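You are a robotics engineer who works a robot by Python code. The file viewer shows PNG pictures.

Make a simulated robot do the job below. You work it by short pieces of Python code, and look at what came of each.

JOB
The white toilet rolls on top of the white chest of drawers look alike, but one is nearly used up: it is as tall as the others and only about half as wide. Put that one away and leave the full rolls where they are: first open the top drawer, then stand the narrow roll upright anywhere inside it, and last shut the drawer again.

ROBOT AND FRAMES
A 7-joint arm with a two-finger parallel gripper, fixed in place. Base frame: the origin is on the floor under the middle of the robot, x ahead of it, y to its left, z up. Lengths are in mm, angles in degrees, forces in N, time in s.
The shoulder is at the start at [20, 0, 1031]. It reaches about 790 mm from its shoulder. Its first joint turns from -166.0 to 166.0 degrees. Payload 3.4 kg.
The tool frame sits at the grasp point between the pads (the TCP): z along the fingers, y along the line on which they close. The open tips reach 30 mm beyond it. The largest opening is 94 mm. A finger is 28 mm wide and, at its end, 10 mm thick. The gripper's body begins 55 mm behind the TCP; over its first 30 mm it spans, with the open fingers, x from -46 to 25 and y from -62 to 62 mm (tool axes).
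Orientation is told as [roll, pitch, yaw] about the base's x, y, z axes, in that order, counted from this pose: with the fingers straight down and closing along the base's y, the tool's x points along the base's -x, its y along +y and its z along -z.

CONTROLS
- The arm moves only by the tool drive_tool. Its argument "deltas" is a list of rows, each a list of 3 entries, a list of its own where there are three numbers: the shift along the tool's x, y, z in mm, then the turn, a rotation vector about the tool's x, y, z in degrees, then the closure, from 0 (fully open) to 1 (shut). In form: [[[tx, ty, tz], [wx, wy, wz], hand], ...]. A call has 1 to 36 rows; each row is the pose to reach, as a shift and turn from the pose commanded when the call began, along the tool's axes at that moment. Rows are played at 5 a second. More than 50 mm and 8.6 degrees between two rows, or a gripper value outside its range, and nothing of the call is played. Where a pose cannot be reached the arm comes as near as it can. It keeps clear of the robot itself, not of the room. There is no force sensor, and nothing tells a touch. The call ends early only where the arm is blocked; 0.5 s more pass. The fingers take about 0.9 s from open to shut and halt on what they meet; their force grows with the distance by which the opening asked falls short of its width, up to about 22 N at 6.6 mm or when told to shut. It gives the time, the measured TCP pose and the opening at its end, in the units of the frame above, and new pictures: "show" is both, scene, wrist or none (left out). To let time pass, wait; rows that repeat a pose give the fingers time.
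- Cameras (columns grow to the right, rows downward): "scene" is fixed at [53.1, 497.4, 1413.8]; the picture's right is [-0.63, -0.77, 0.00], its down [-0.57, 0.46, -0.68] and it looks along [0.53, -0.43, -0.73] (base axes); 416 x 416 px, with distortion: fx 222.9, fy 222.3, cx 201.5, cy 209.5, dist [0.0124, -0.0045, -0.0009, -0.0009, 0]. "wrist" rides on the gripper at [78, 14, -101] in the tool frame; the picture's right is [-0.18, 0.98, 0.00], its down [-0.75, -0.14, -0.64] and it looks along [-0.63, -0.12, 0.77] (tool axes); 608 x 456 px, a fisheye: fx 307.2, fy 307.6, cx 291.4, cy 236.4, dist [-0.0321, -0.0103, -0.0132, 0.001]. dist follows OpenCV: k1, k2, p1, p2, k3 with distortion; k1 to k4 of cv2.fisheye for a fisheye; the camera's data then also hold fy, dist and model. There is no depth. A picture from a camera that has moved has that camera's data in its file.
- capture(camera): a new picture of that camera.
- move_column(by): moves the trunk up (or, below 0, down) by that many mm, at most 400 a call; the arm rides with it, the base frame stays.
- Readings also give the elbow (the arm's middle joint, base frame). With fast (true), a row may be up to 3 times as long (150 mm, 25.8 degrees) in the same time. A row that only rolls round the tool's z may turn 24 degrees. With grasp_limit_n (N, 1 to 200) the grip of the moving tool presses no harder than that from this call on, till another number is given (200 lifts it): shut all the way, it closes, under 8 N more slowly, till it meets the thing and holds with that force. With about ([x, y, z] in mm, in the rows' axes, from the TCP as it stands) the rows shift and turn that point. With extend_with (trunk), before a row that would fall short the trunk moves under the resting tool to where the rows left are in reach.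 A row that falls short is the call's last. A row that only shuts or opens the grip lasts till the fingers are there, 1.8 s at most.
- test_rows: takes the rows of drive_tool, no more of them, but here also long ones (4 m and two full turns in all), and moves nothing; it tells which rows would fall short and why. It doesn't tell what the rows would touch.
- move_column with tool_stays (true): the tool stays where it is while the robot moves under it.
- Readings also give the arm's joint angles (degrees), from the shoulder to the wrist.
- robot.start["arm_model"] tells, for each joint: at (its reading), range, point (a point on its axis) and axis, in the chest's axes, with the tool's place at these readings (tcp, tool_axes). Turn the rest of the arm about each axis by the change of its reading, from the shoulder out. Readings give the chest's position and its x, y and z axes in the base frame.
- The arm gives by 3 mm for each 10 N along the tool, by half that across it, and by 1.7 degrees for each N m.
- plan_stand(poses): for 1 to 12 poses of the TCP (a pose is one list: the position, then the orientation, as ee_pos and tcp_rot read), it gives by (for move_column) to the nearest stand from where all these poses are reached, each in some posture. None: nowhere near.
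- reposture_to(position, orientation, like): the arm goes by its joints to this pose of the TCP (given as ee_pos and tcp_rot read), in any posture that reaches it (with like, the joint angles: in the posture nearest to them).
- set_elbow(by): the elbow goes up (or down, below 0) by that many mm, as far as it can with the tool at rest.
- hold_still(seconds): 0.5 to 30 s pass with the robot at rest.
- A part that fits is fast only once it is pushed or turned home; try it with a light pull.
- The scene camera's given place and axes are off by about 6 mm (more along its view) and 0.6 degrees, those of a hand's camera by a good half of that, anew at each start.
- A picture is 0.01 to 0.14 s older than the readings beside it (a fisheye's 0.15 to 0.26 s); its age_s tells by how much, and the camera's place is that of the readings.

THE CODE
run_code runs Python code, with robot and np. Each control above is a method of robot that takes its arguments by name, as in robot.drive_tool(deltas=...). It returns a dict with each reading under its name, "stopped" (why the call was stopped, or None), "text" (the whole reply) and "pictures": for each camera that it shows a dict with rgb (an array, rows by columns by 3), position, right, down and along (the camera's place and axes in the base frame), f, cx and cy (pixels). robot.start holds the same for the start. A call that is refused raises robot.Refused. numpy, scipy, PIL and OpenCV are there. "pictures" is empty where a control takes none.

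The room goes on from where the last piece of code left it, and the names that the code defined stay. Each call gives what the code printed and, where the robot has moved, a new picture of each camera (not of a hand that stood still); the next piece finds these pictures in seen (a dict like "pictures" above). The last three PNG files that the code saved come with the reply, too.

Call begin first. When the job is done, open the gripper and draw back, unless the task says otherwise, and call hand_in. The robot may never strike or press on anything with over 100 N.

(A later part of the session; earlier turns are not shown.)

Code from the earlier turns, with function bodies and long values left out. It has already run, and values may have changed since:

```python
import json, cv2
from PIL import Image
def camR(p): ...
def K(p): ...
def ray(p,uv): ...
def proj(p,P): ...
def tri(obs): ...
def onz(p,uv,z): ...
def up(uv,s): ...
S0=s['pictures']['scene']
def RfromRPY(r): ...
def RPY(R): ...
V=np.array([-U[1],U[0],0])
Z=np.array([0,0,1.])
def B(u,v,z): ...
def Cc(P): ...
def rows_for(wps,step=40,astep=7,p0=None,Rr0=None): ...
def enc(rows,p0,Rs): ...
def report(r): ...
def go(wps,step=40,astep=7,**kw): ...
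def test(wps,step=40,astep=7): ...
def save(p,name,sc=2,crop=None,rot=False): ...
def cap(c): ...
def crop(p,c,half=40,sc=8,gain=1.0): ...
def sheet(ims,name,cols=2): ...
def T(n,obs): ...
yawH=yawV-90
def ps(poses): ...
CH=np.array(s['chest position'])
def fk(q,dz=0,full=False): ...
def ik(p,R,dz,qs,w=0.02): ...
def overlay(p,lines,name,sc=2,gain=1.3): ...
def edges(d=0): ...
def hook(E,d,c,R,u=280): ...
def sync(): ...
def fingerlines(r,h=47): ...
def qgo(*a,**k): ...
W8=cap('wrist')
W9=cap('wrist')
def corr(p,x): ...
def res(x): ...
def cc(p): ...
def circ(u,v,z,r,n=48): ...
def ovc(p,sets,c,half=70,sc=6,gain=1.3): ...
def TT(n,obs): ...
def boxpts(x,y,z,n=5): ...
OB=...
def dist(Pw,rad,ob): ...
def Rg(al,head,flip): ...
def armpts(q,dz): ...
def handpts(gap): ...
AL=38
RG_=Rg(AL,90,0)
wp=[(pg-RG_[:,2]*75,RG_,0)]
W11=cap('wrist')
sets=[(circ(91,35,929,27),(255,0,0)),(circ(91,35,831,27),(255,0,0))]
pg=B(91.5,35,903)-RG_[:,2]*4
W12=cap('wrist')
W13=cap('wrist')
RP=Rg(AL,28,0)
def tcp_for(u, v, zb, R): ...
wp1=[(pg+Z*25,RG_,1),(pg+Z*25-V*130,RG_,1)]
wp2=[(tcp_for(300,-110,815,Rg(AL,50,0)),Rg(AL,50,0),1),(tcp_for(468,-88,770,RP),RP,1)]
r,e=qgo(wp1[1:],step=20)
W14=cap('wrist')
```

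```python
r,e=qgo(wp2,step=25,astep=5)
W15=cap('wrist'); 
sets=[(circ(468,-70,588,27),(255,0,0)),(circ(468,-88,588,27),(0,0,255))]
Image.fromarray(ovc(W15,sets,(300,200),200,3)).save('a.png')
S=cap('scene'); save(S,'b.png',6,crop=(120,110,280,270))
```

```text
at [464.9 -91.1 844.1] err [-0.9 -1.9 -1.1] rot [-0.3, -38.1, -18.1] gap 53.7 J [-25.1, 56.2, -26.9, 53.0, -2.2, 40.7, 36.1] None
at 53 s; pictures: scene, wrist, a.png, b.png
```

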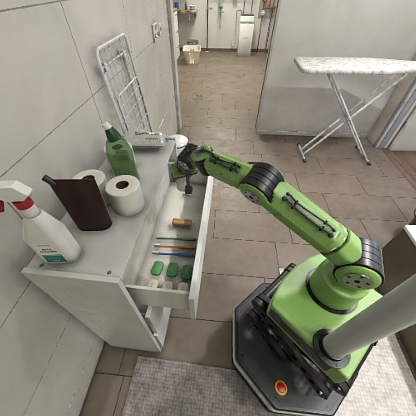

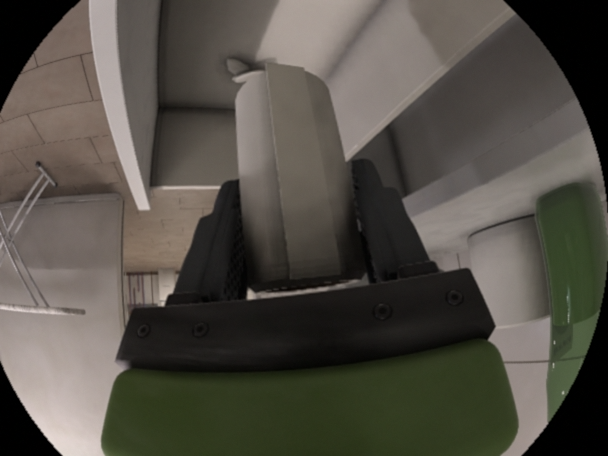

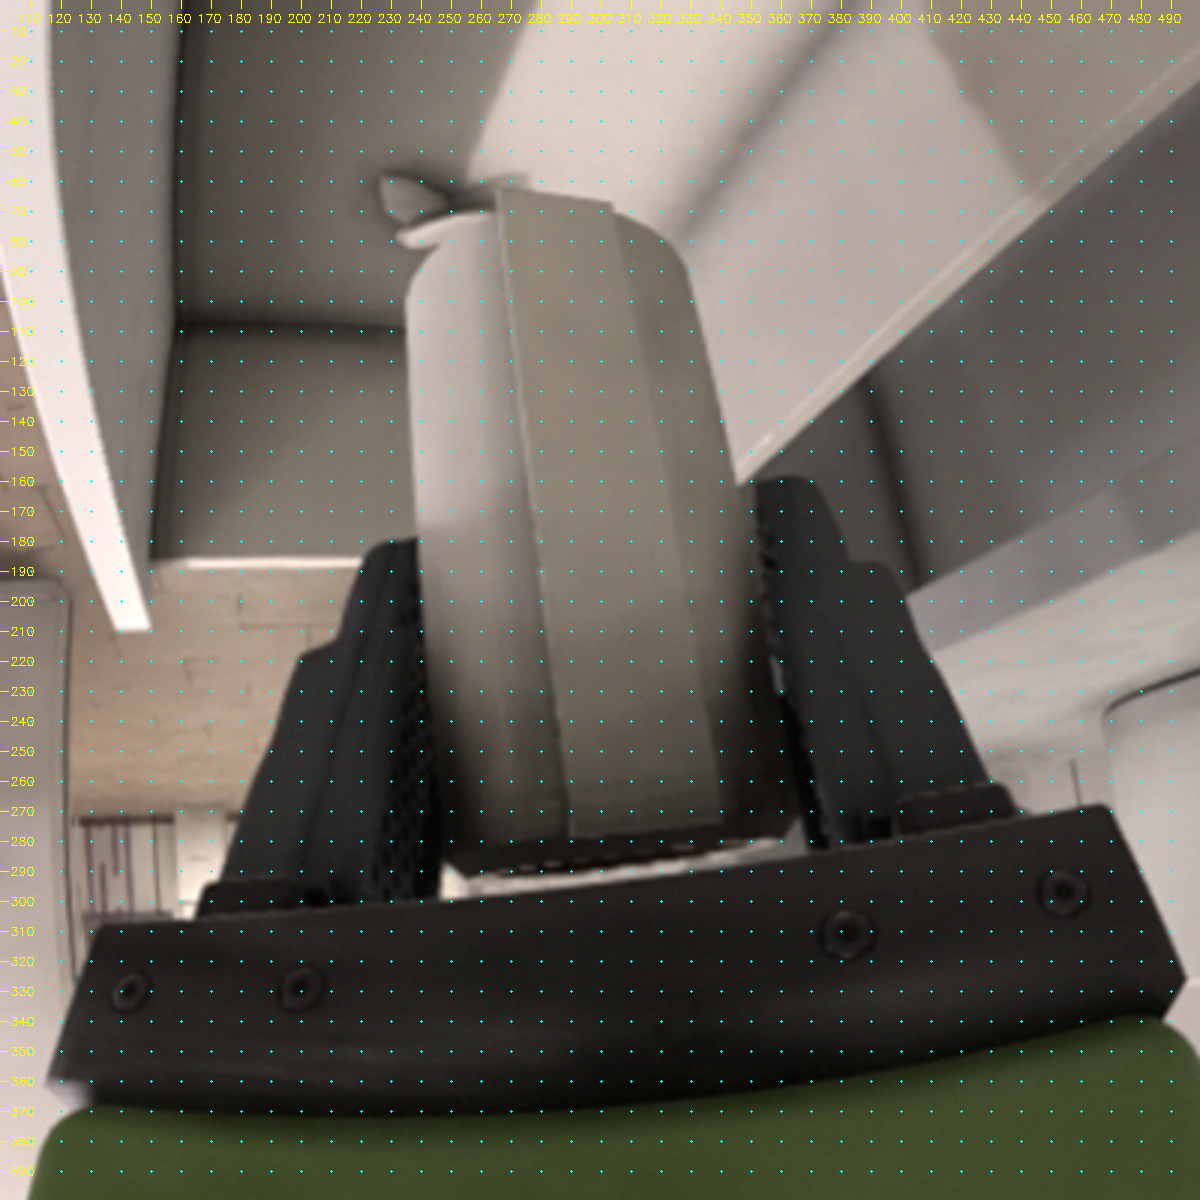

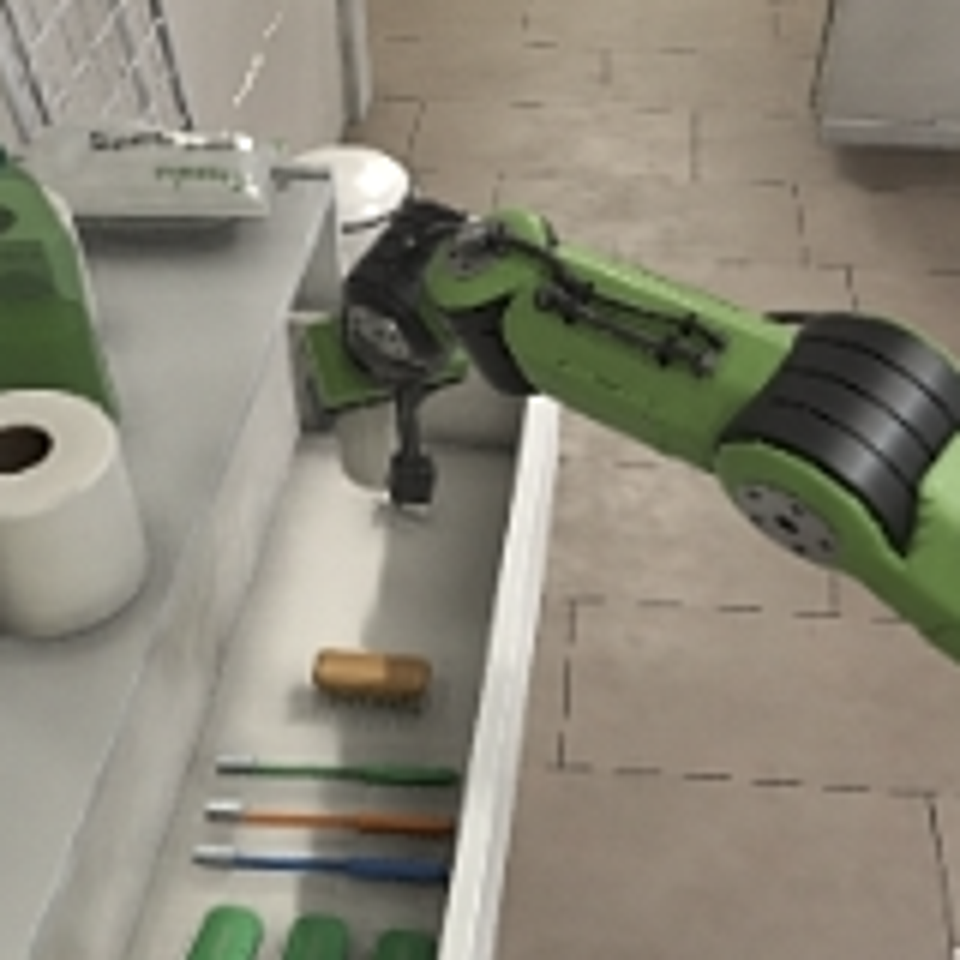

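```python
def clear(r):
    p=np.array(r['ee_pos']);R=RfromRPY(r['tcp_rot']);hp,hr=handpts(r['finger_gap'])
    dz=r['chest position'][2]-CH[2]
    ap,ar=armpts(r['joint angles'],dz)
    print({k:int(dist(p+hp@R.T,hr,ob)) for k,ob in OB.items()},'forearm',int(dist(ap,ar,OB['front'])))
r,e=qgo([(tcp_for(468,-84,660,RP),RP,1)],step=15); clear(r)
W16=cap('wrist')
if e<5:
    r,e=qgo([(tcp_for(470,-68,620,RP),RP,1)],step=10); clear(r)
W17=cap('wrist')
sets=[(circ(470,-68,588,27),(255,0,0))]
Image.fromarray(ovc(W17,sets,(300,150),150,4)).save('a.png')
S=cap('scene'); save(S,'b.png',6,crop=(120,110,280,270))
```

```text
at [466.  -87.  737.5] err [ 0.1 -1.8  2.3] rot [-0.4, -38.2, -18.0] gap 53.7 J [-25.4, 65.5, -24.8, 57.8, 0.8, 27.6, 38.5] None
{'front': 29, 'board': 32, 'back': 64, 'brush': 83, 'floor': 117, 'full': 95, 'green': 89} forearm 113
at [468.6 -72.1 694.7] err [ 0.8 -2.9 -0.5] rot [-0.4, -38.1, -18.1] gap 53.7 J [-24.1, 73.7, -23.5, 48.3, 2.1, 29.2, 39.9] None
{'front': 32, 'board': 32, 'back': 49, 'brush': 48, 'floor': 74, 'full': 91, 'green': 89} forearm 78
at 56 s; pictures: scene, wrist, a.png, b.png
```

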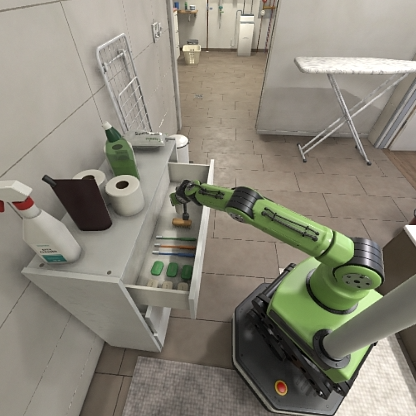

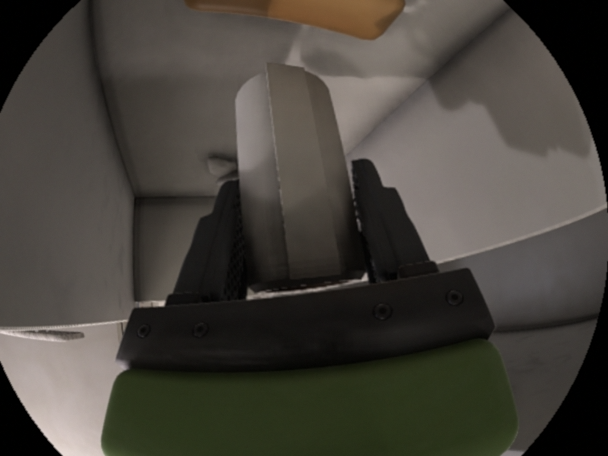

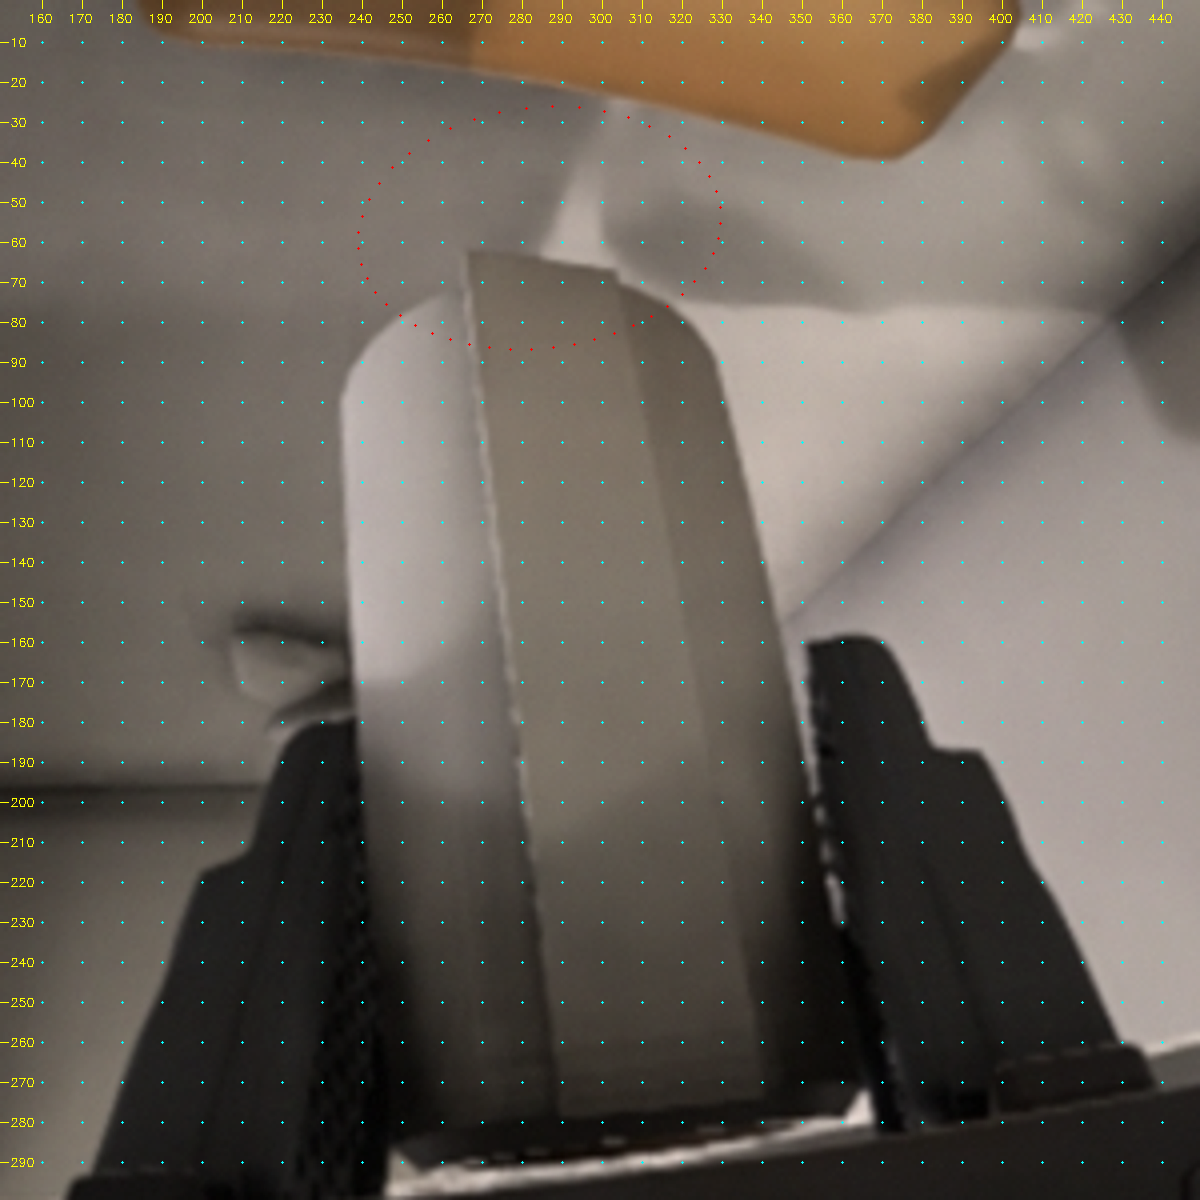

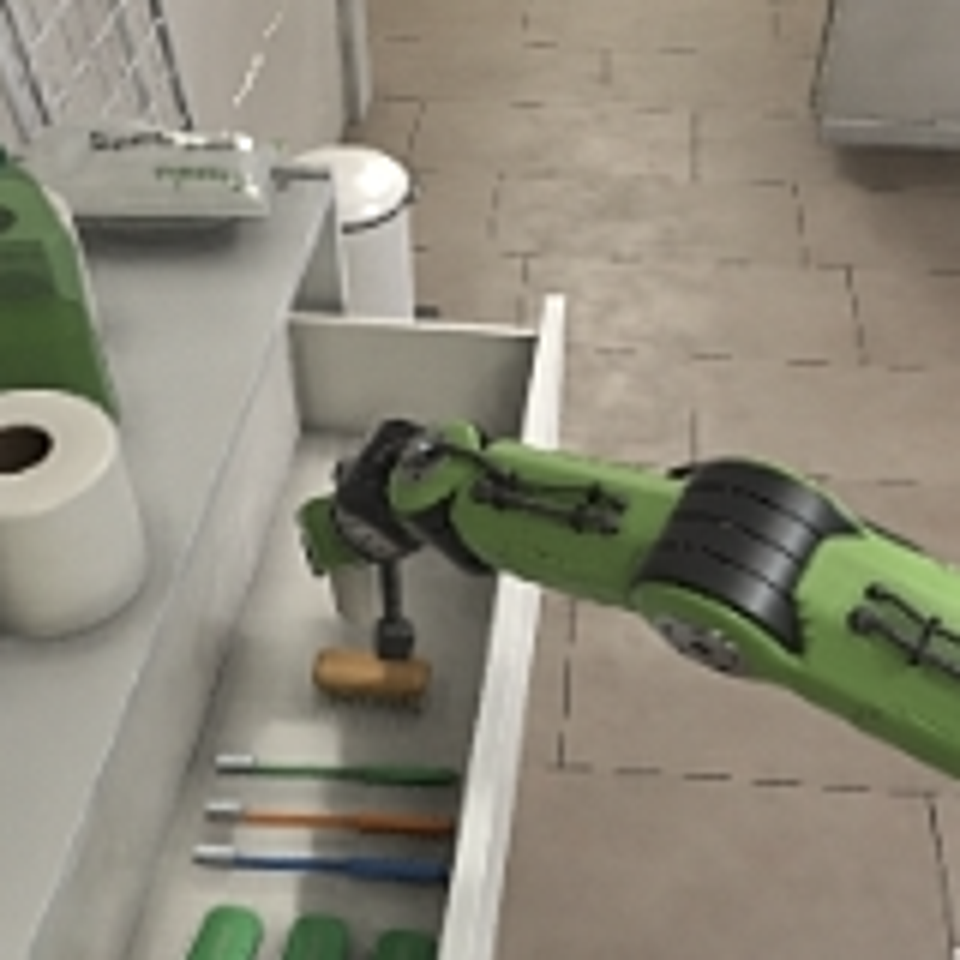

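```python
TT('floor corner',[(W17,(135,197.5)),(W15,(158,107)),(W8,(268,245)),(W9,(226,241))])
def shift(pa,pb,box=(255,55,315,100)):
    g=lambda p: cv2.GaussianBlur(cv2.cvtColor(p['rgb'],cv2.COLOR_RGB2GRAY).astype(np.float32),(0,0),0.8)
    x0,y0,x1,y1=box
    a=cv2.resize(g(pa)[y0:y1,x0:x1],None,fx=4,fy=4,interpolation=cv2.INTER_CUBIC); b=cv2.resize(g(pb)[y0-12:y1+12,x0-12:x1+12],None,fx=4,fy=4,interpolation=cv2.INTER_CUBIC)
    m=cv2.matchTemplate(b,a,cv2.TM_CCOEFF_NORMED); _,mx,_,loc=cv2.minMaxLoc(m)
    return (loc[0]/4-12,loc[1]/4-12,round(mx,2))
r,e=qgo([(tcp_for(473,-68,600,RP),RP,1)],step=5); clear(r)
Wa=cap('wrist'); print(shift(W17,Wa),shift(W17,Wa,(262,255,350,292)))
ims=[crop(Wa,(285,90),60,5,1.5)]
for zb in (595,591):
    r,e=qgo([(tcp_for(473,-68,zb,RP),RP,1)]*2,step=2)
    Wb=cap('wrist'); sh=shift(Wa,Wb,(262,255,350,292)); print(zb,shift(Wa,Wb),sh); ims.append(crop(Wb,(285,90),60,5,1.5))
    if abs(sh[1])>1.5: break
clear(r)
sheet(ims,'a.png',3)
```

```text
floor corner [ 768.9 -149.6  583.8] [ 717.6 -185.   583.8] [2.4, 1.8, 1.4, 3.5]
at [470.5 -72.  676.3] err [-0.4 -2.9  1.1] rot [-0.3, -38.2, -18.0] gap 53.7 J [-23.6, 76.3, -23.2, 46.6, 2.5, 28.3, 40.3] None
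{'front': 25, 'board': 39, 'back': 49, 'brush': 39, 'floor': 55, 'full': 92, 'green': 96} forearm 61
(-2.0, -12.0, 0.36) (0.75, 0.25, 0.94)
at [468.4 -70.6 670.3] err [-2.4 -1.4  0.1] rot [-0.5, -38.2, -18.0] gap 53.7 J [-23.6, 76.9, -23.0, 46.6, 2.7, 27.7, 40.5] None
595 (2.0, 8.0, 0.84) (0.0, 0.0, 1.0)
at [469.3 -71.2 664.5] err [-1.5 -2.  -1.7] rot [-0.5, -38.2, -18.0] gap 53.7 J [-23.6, 77.6, -22.9, 46.1, 2.9, 27.6, 40.6] None
591 (-12.0, 12.0, 0.55) (-0.25, 0.0, 1.0)
{'front': 22, 'board': 44, 'back': 48, 'brush': 31, 'floor': 43, 'full': 91, 'green': 99} forearm 51
at 60 s; pictures: scene, wrist, a.png
```

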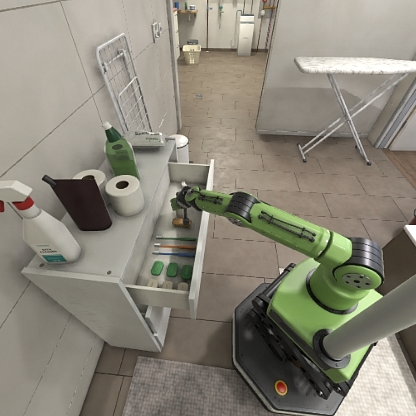

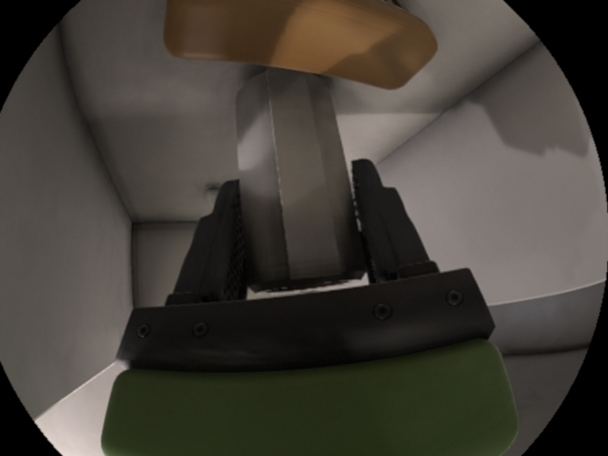

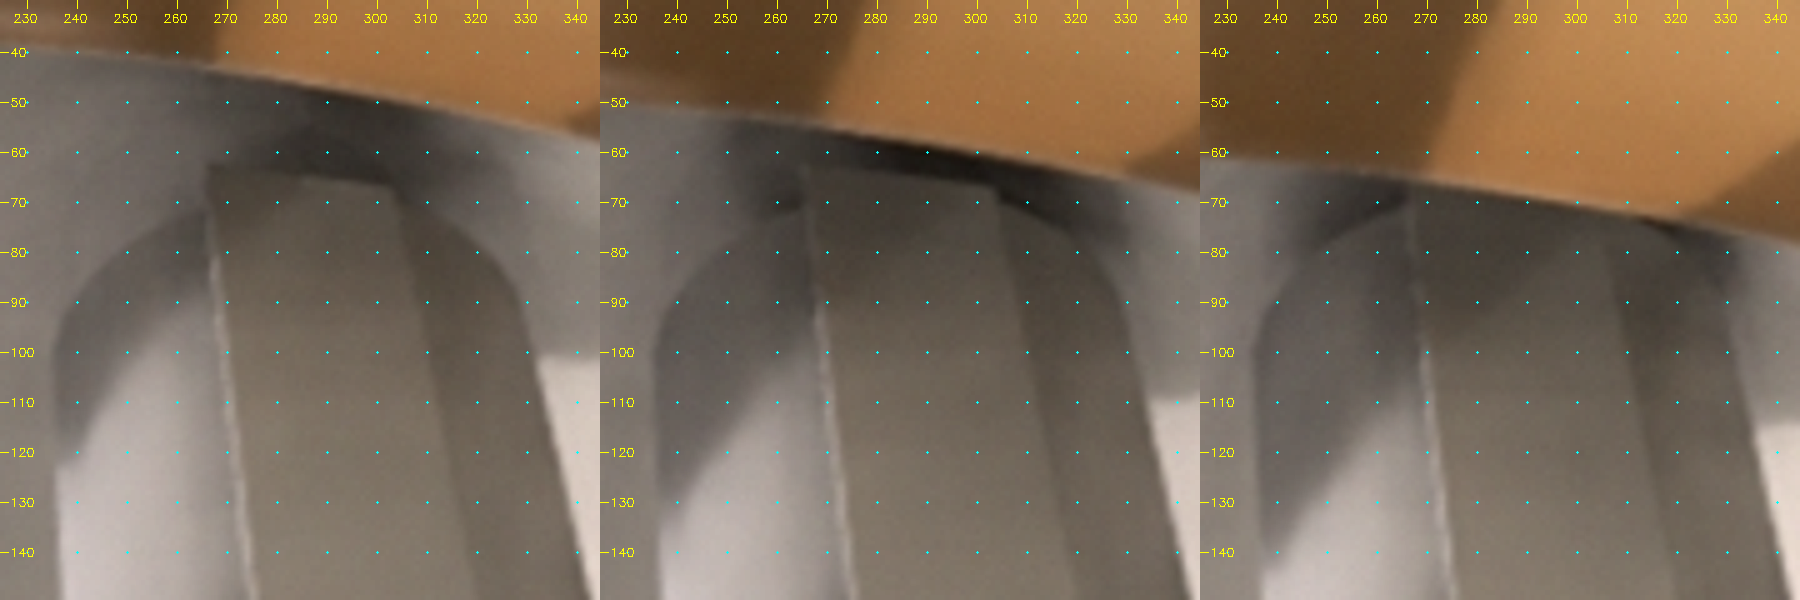

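```python
prev=Wb; ims=[]
for zb in (589,587,585,583,581):
    r,e=qgo([(tcp_for(473,-68,zb,RP),RP,1)]*3,step=2)
    Wc=cap('wrist'); sh=shift(Wa,Wc,(262,255,350,292)); sb=shift(prev,Wc,(155,30,200,75)); print(zb,'roll',sh,'brush',sb); prev=Wc
    ims.append(crop(Wc,(285,160),140,2,1.5))
    if abs(sh[1])>1.0 or abs(sb[1])<2.0: break
clear(r); sheet(ims,'a.png',3)
```

```text
at [470.5 -71.5 663.9] err [-0.3 -2.4 -0.3] rot [-0.5, -38.2, -18.0] gap 53.7 J [-23.5, 77.8, -22.9, 46.1, 2.9, 27.3, 40.6] None
589 roll (-0.25, 0.0, 1.0) brush (-0.5, 4.0, 1.0)
at [468.9 -71.2 661.1] err [-1.9 -2.  -1.1] rot [-0.5, -38.2, -18.0] gap 53.7 J [-23.4, 78.2, -22.9, 45.5, 2.9, 27.5, 40.6] None
587 roll (-0.25, 0.0, 1.0) brush (-2.25, 2.5, 1.0)
at [470.7 -70.7 660.4] err [-0.1 -1.6  0.2] rot [-0.5, -38.2, -18.0] gap 53.7 J [-23.3, 78.6, -22.9, 45.1, 2.9, 27.6, 40.7] None
585 roll (-0.25, 0.0, 1.0) brush (-1.0, 3.5, 1.0)
at [470.5 -71.2 659.2] err [-0.3 -2.1  1. ] rot [-0.1, -38.0, -18.3] gap 53.5 J [-23.2, 78.5, -22.6, 45.3, 2.8, 27.6, 40.7] None
583 roll (0.0, 0.0, 1.0) brush (1.25, 2.75, 0.99)
at [470.5 -71.2 659.2] err [-0.3 -2.1  3. ] rot [-0.1, -38.0, -18.3] gap 53.5 J [-23.2, 78.6, -22.6, 45.2, 2.8, 27.5, 40.7] None
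581 roll (0.0, 0.0, 1.0) brush (0.5, -0.25, 1.0)
{'front': 21, 'board': 48, 'back': 48, 'brush': 28, 'floor': 38, 'full': 92, 'green': 102} forearm 45
at 63 s; pictures: scene, wrist, a.png
```

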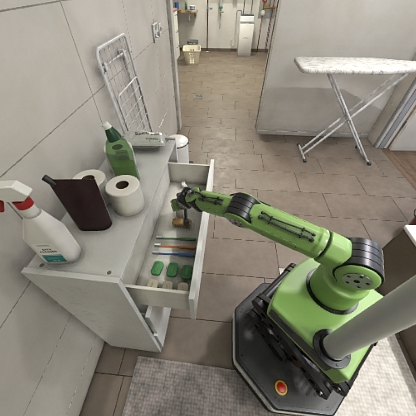

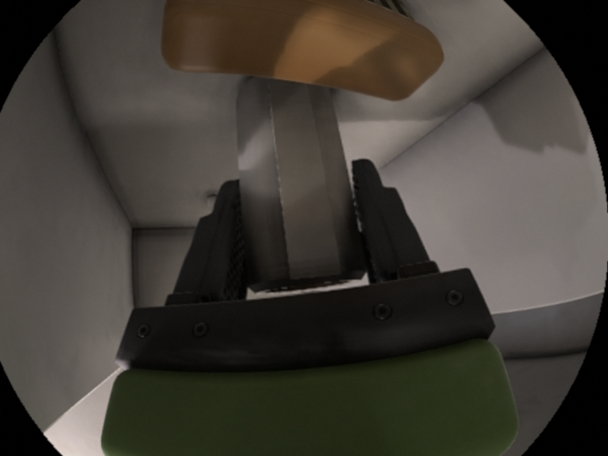

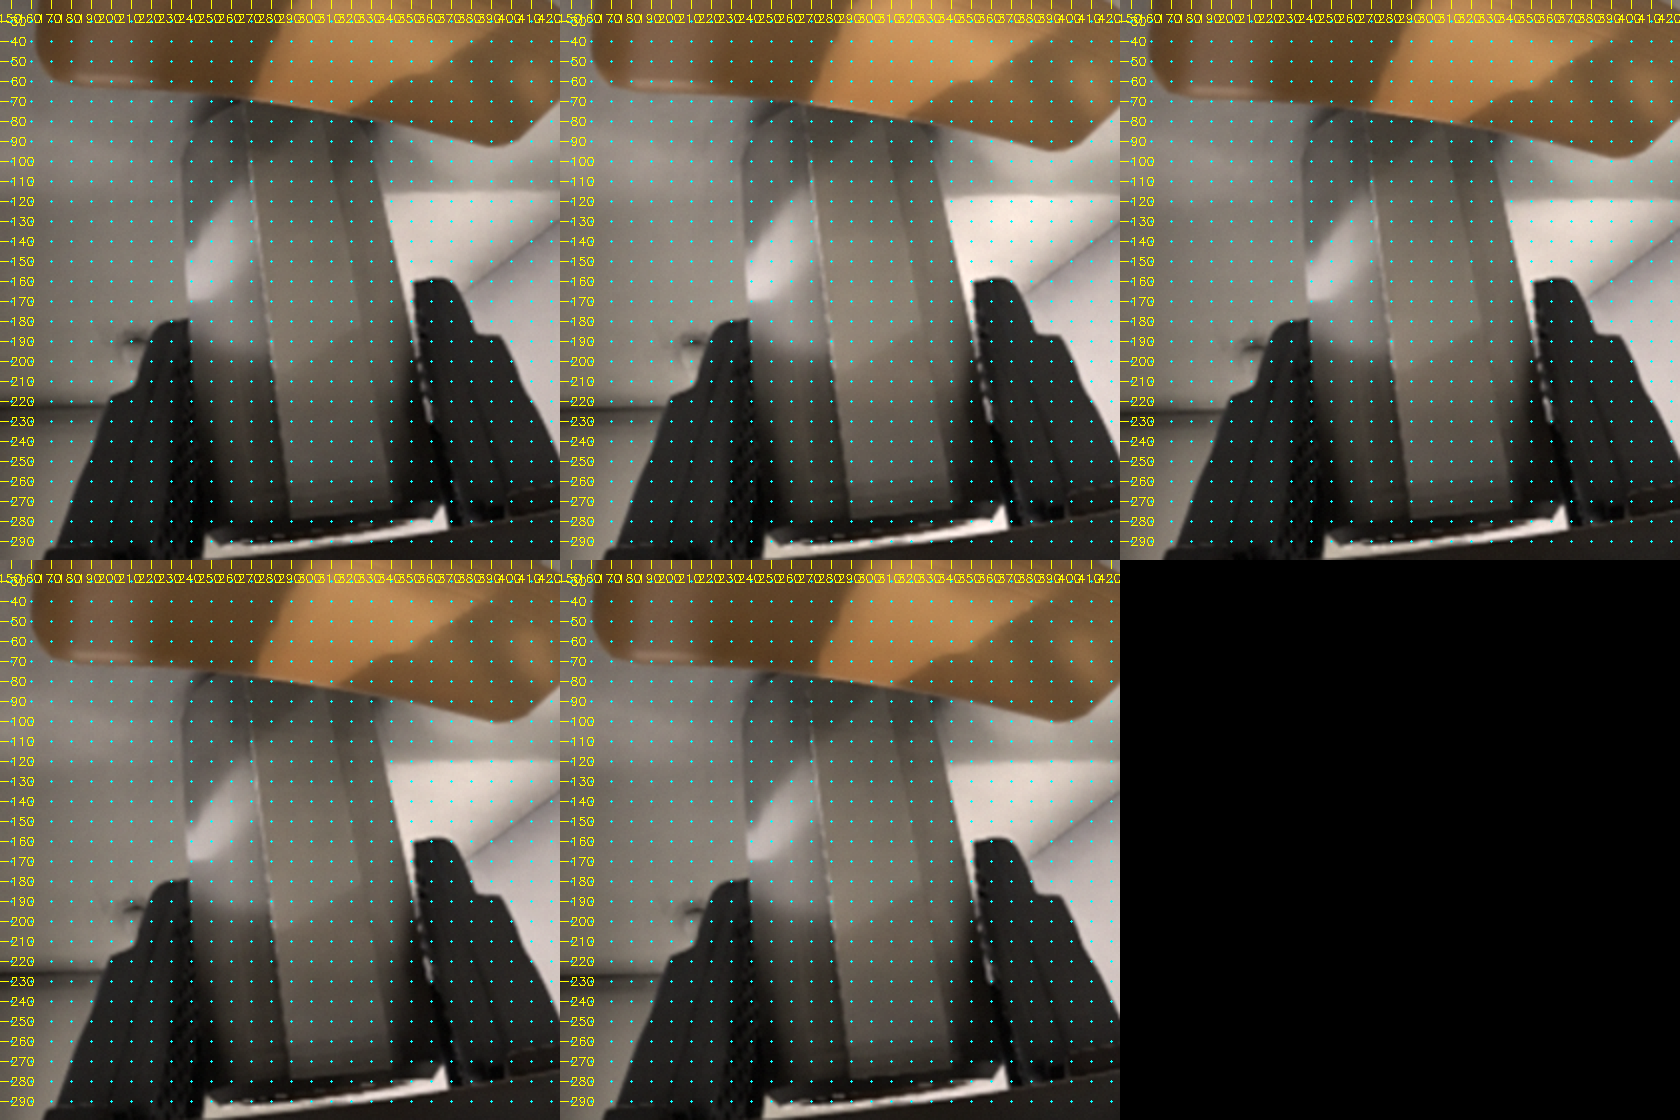

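```python
pp=tcp_for(473,-68,583,RP)
r,e=qgo([(pp,RP,1),(pp,RP,0.42),(pp,RP,0.36),(pp,RP,0.3),(pp,RP,0.22),(pp,RP,0.15),(pp,RP,0.15),(pp,RP,0.15)]); clear(r)
Wd=cap('wrist'); save(Wd,'a.png',1.5)
hp,hr=handpts(80)
for dv,dz in ((0,30),(0,60),(-8,75),(-18,90),(-22,130),(-25,170),(-25,220)):
    print(dv,dz,{k:int(dist(pp+V*(dv-2)+Z*dz+hp@RP.T,hr,ob)) for k,ob in OB.items() if k in('front','board','full','green')})
```

```text
at [468.7 -71.1 657.6] err [-2.1 -2.  -0.6] rot [0.0, -37.8, -18.3] gap 80.1 J [-23.3, 78.4, -22.5, 45.9, 2.9, 27.1, 40.7] None
{'front': 21, 'board': 48, 'back': 36, 'brush': 25, 'floor': 37, 'full': 91, 'green': 103} forearm 44
0 30 {'front': 31, 'board': 34, 'full': 92, 'green': 91}
0 60 {'front': 35, 'board': 24, 'full': 86, 'green': 81}
-8 75 {'front': 33, 'board': 26, 'full': 92, 'green': 83}
-18 90 {'front': 34, 'board': 34, 'full': 100, 'green': 90}
-22 130 {'front': 50, 'board': 39, 'full': 104, 'green': 93}
-25 170 {'front': 73, 'board': 28, 'full': 106, 'green': 85}
-25 220 {'front': 117, 'board': 38, 'full': 106, 'green': 83}
at 66 s; pictures: scene, wrist, a.png
```

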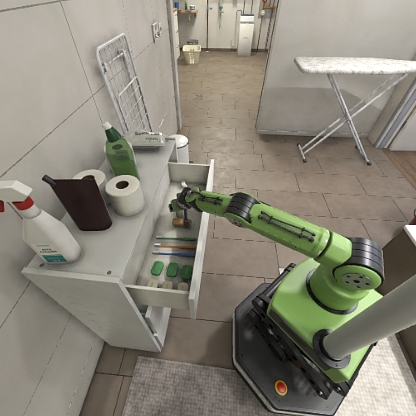

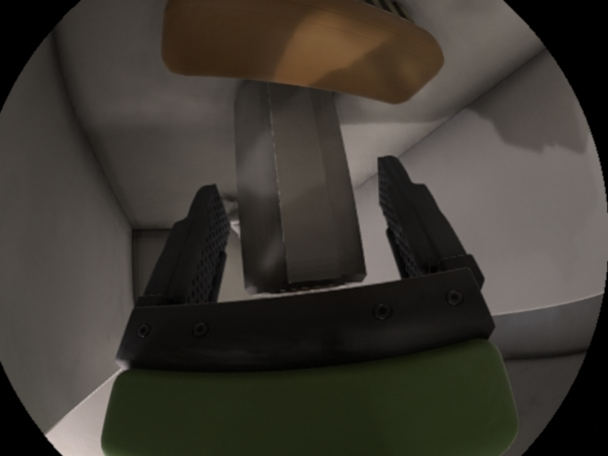

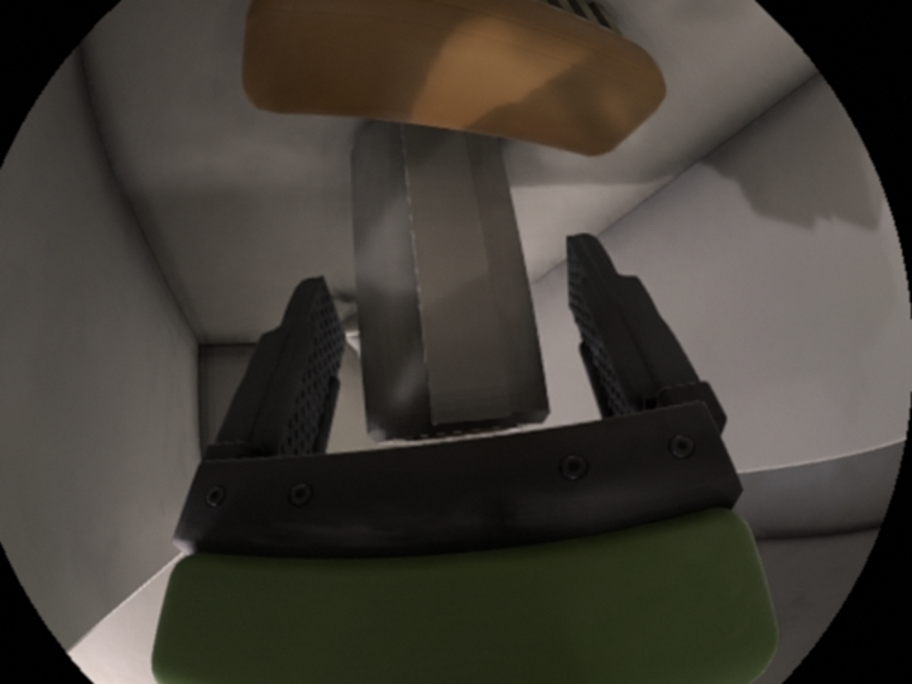

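```python
g=0.15
r,e=qgo([(pp+Z*65,RP,g)],step=8); clear(r)
We=cap('wrist'); save(We,'a.png',1.5)
r,e=qgo([(pp+Z*90-V*18,RP,g),(pp+Z*180-V*27,RP,g),(B(380,-150,870),Rg(20,15,0),g)],step=18); clear(r)
Wf=cap('wrist'); save(Wf,'b.png',1.5)
```

```text
at [469.8 -70.4 722.6] err [-1.  -1.2 -0.6] rot [0.0, -37.8, -18.3] gap 80.1 J [-23.6, 70.7, -22.9, 48.2, 2.0, 31.8, 38.5] None
{'front': 37, 'board': 21, 'back': 35, 'brush': 71, 'floor': 102, 'full': 84, 'green': 78} forearm 104
at [ 379.9 -154.   869.6] err [-0.1 -4.  -0.4] rot [0.0, -20.2, -31.2] gap 80.1 J [-28.4, 44.2, -22.4, 64.1, -2.5, 59.3, 47.5] None
{'front': 99, 'board': 90, 'back': 166, 'brush': 209, 'floor': 248, 'full': 119, 'green': 144} forearm 273
at 71 s; pictures: scene, wrist, a.png, b.png
```

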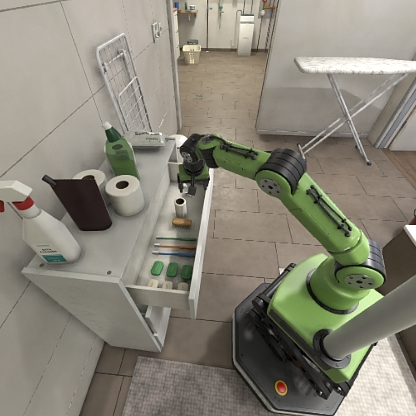

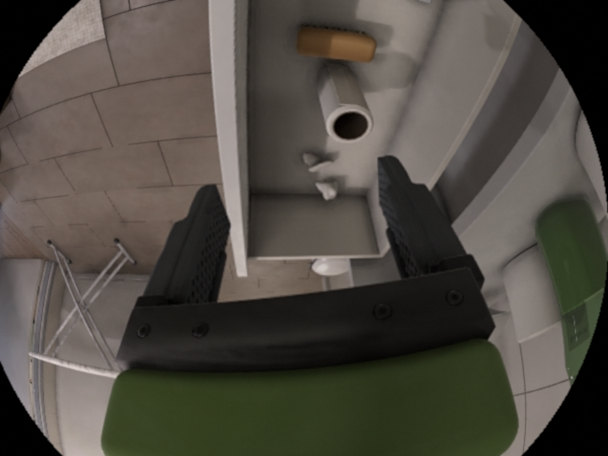

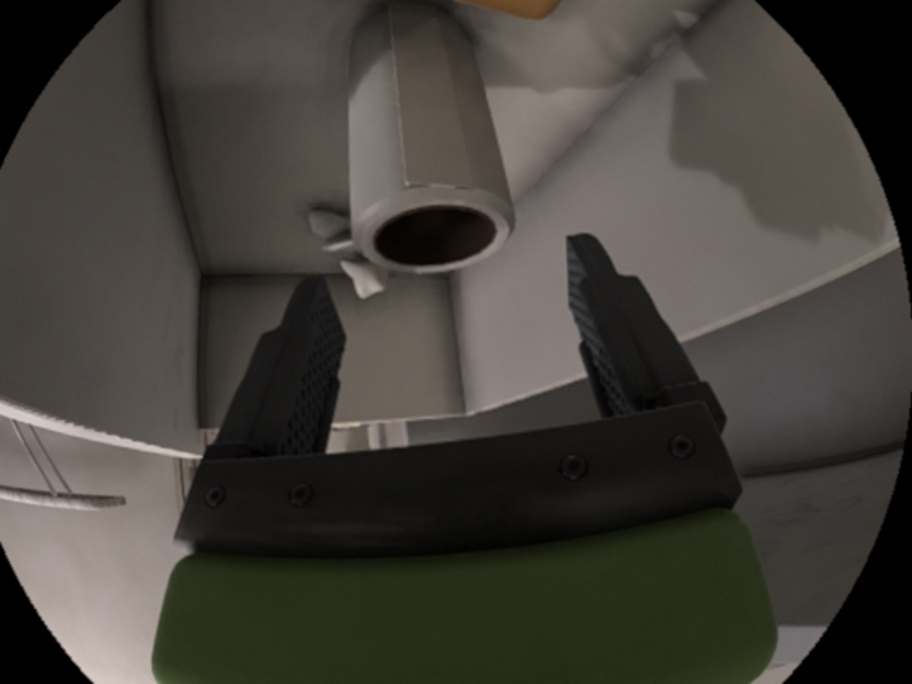

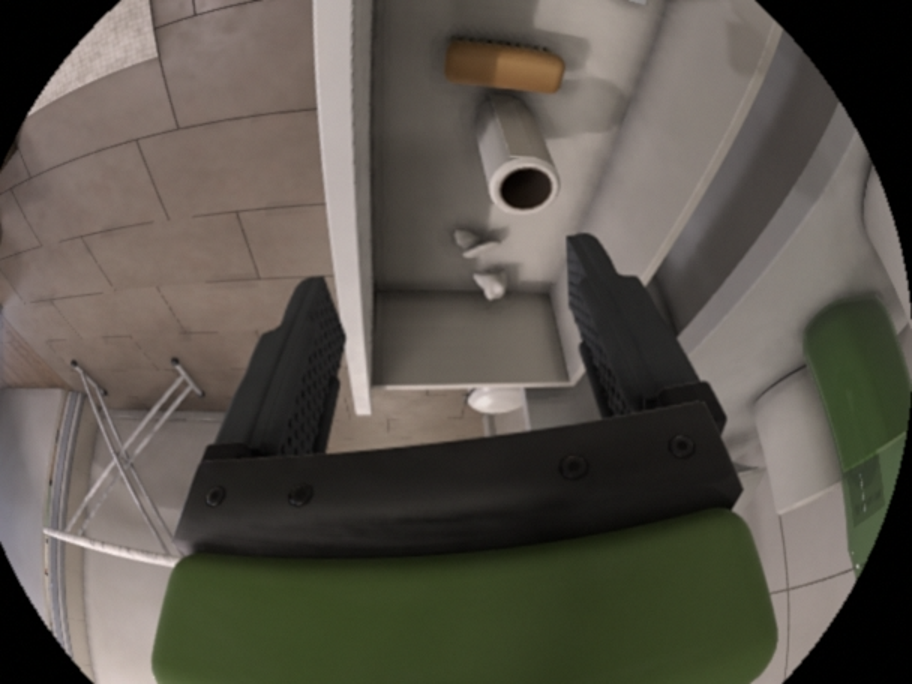

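```python
sync()
RC=RfromRPY([45,0,yawH])
def push_tcp(vface,u=320,z=705): return B(u,vface,z)-RC[:,2]*30-RC[:,1]*10
wp=[(B(330,-260,850),RfromRPY([30,0,yawH]),1),(push_tcp(-232,z=780),RC,1),(push_tcp(-225),RC,1)]
test(wp+[(push_tcp(0),RC,1)])
r,e=qgo(wp,step=22); clear(r)
Wg=cap('wrist'); S=cap('scene'); save(S,'a.png',5,crop=(110,130,310,330))
```

```text
every row is in reach
at [ 319.3 -251.   720.2] err [-0.7  2.3  1.1] rot [44.6, 0.1, -46.3] gap 23.5 J [3.5, 43.5, -8.7, 127.9, -42.2, -18.2, 34.4] None
{'front': 6, 'board': 227, 'back': 238, 'brush': 129, 'floor': 112, 'full': 252, 'green': 286} forearm 177
at 75 s; pictures: scene, wrist, a.png
```

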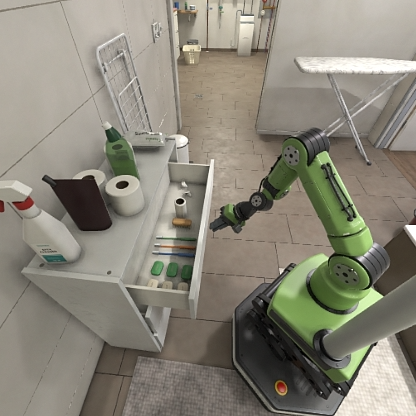

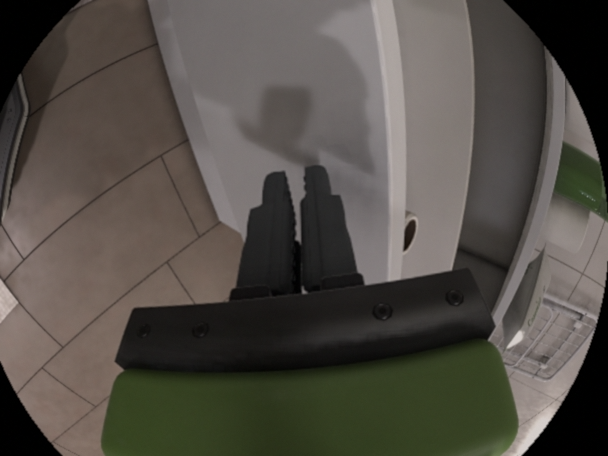

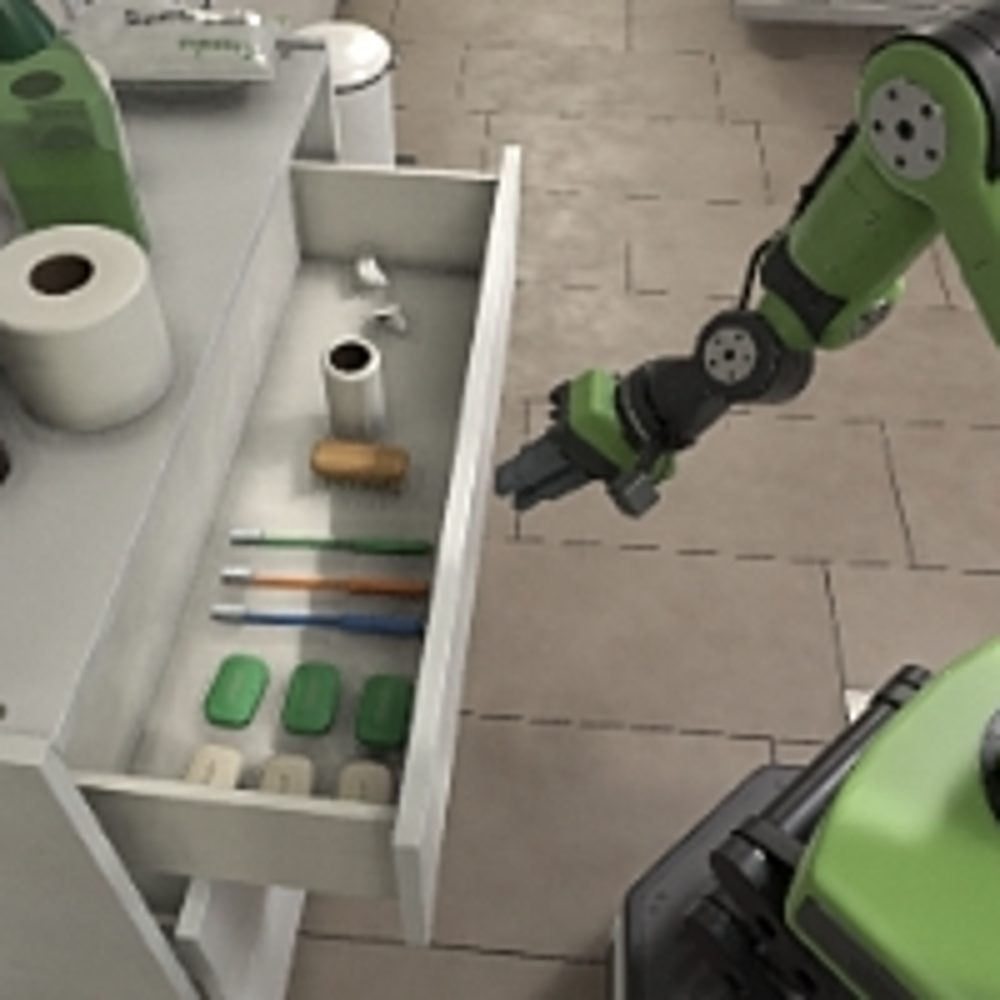

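```python
r,e=qgo([(push_tcp(-225),RC,1)]*2+[(push_tcp(-195),RC,1)],step=3)
r,e=qgo([(push_tcp(-110),RC,1)],step=4)
S=cap('scene'); save(S,'a.png',4,crop=(80,130,280,330))
if e<7 and not r['stopped']:
    r,e=qgo([(push_tcp(-25),RC,1)],step=4)
Wh=cap('wrist'); overlay(cc(Wh),[(B(10,-3,735),B(740,-3,735),(255,0,0))],'b.png')
```

```text
at [ 320.1 -223.2  719.1] err [ 0.1  0.1 -0. ] rot [44.7, 0.0, -46.6] gap 0.0 J [-0.3, 44.3, -7.8, 122.9, -38.6, -17.7, 41.1] None
at [ 319.8 -135.3  719.8] err [-0.2  3.   0.7] rot [44.7, 0.1, -46.6] gap 0.0 J [-8.6, 49.2, -4.9, 104.6, -29.3, -11.3, 57.4] None
at [318.9 -52.  719.8] err [-1.1  1.3  0.7] rot [44.8, 0.2, -46.5] gap 0.0 J [-13.5, 57.3, -1.7, 82.2, -22.5, -0.3, 67.9] None
at 88 s; pictures: scene, wrist, a.png, b.png
```

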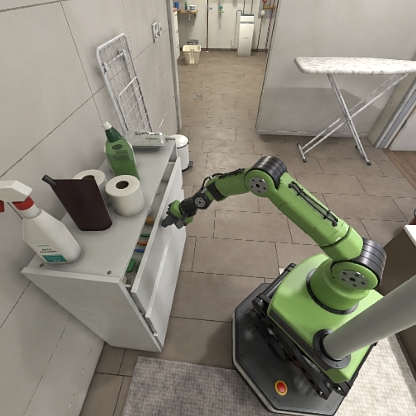

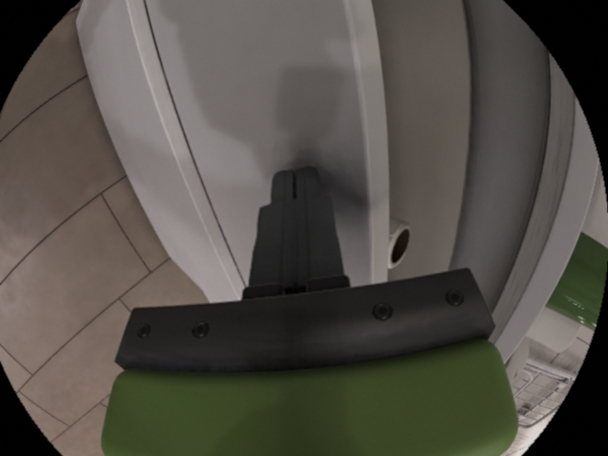

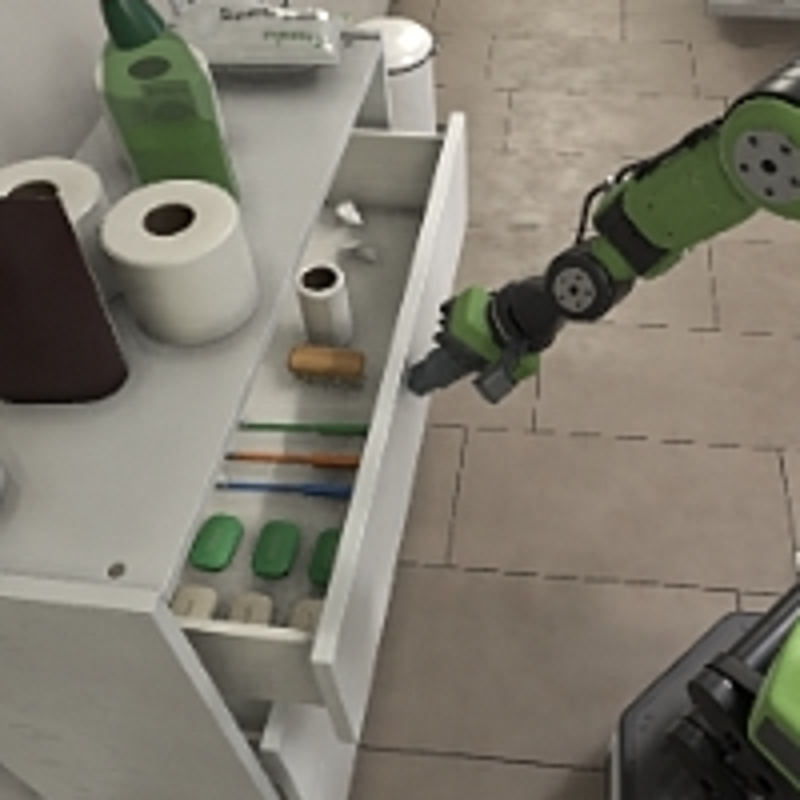

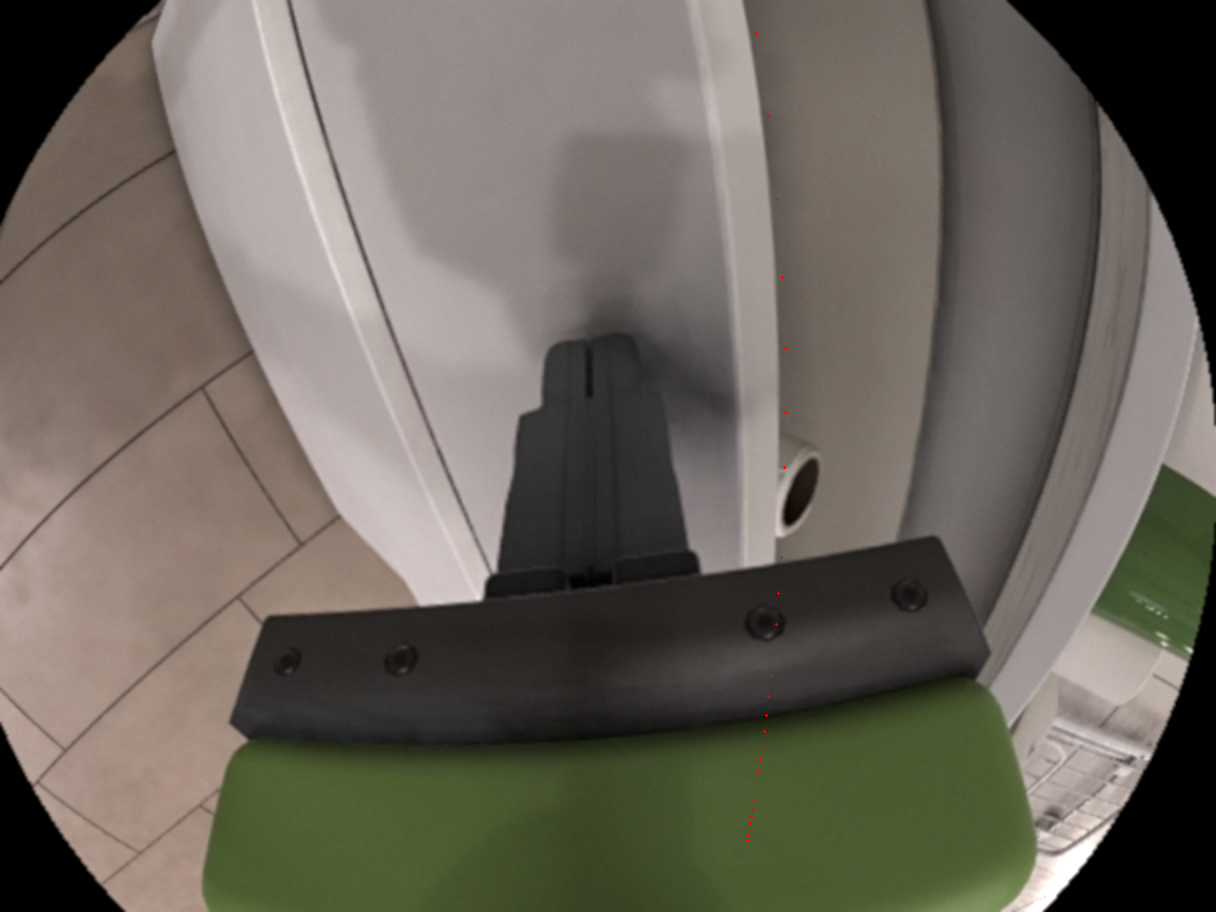

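```python
r,e=qgo([(push_tcp(-10),RC,1)],step=3)
prev=cap('wrist')
for vf in (-7,-4,-2,0,2,4):
    r,e=qgo([(push_tcp(vf),RC,1)]*3,step=3)
    Wc=cap('wrist'); sb=shift(prev,Wc,(505,255,560,320)); print(vf,sb); prev=Wc
    if np.hypot(*sb[:2])<1.0: break
S=cap('scene')
sheet([crop(S0,(135,290),35,8),crop(S,(135,290),35,8),crop(S0,(170,165),35,8),crop(S,(170,165),35,8)],'a.png')
```

```text
at [319.2 -37.  719.1] err [-0.8  1.3 -0. ] rot [44.8, 0.1, -46.3] gap 0.0 J [-14.1, 59.3, -1.1, 77.2, -21.5, 2.4, 69.4] None
at [317.3 -34.7 719. ] err [-2.7  0.5 -0.1] rot [44.8, 0.1, -46.3] gap 0.0 J [-14.2, 59.6, -1.0, 76.4, -21.3, 2.8, 69.6] None
-7 (-1.5, 6.0, 0.99)
at [318.2 -31.1 718.7] err [-1.8  1.2 -0.4] rot [44.7, 0.0, -46.6] gap 0.0 J [-14.3, 59.9, -0.9, 75.5, -21.1, 3.4, 69.9] None
-4 (-1.25, 4.0, 1.0)
at [318.4 -31.  718.8] err [-1.6 -0.7 -0.3] rot [44.7, 0.1, -46.4] gap 0.0 J [-14.3, 60.1, -0.9, 75.1, -21.2, 3.7, 69.9] None
-2 (0.0, 0.0, 1.0)
at 92 s; pictures: scene, wrist, a.png
```

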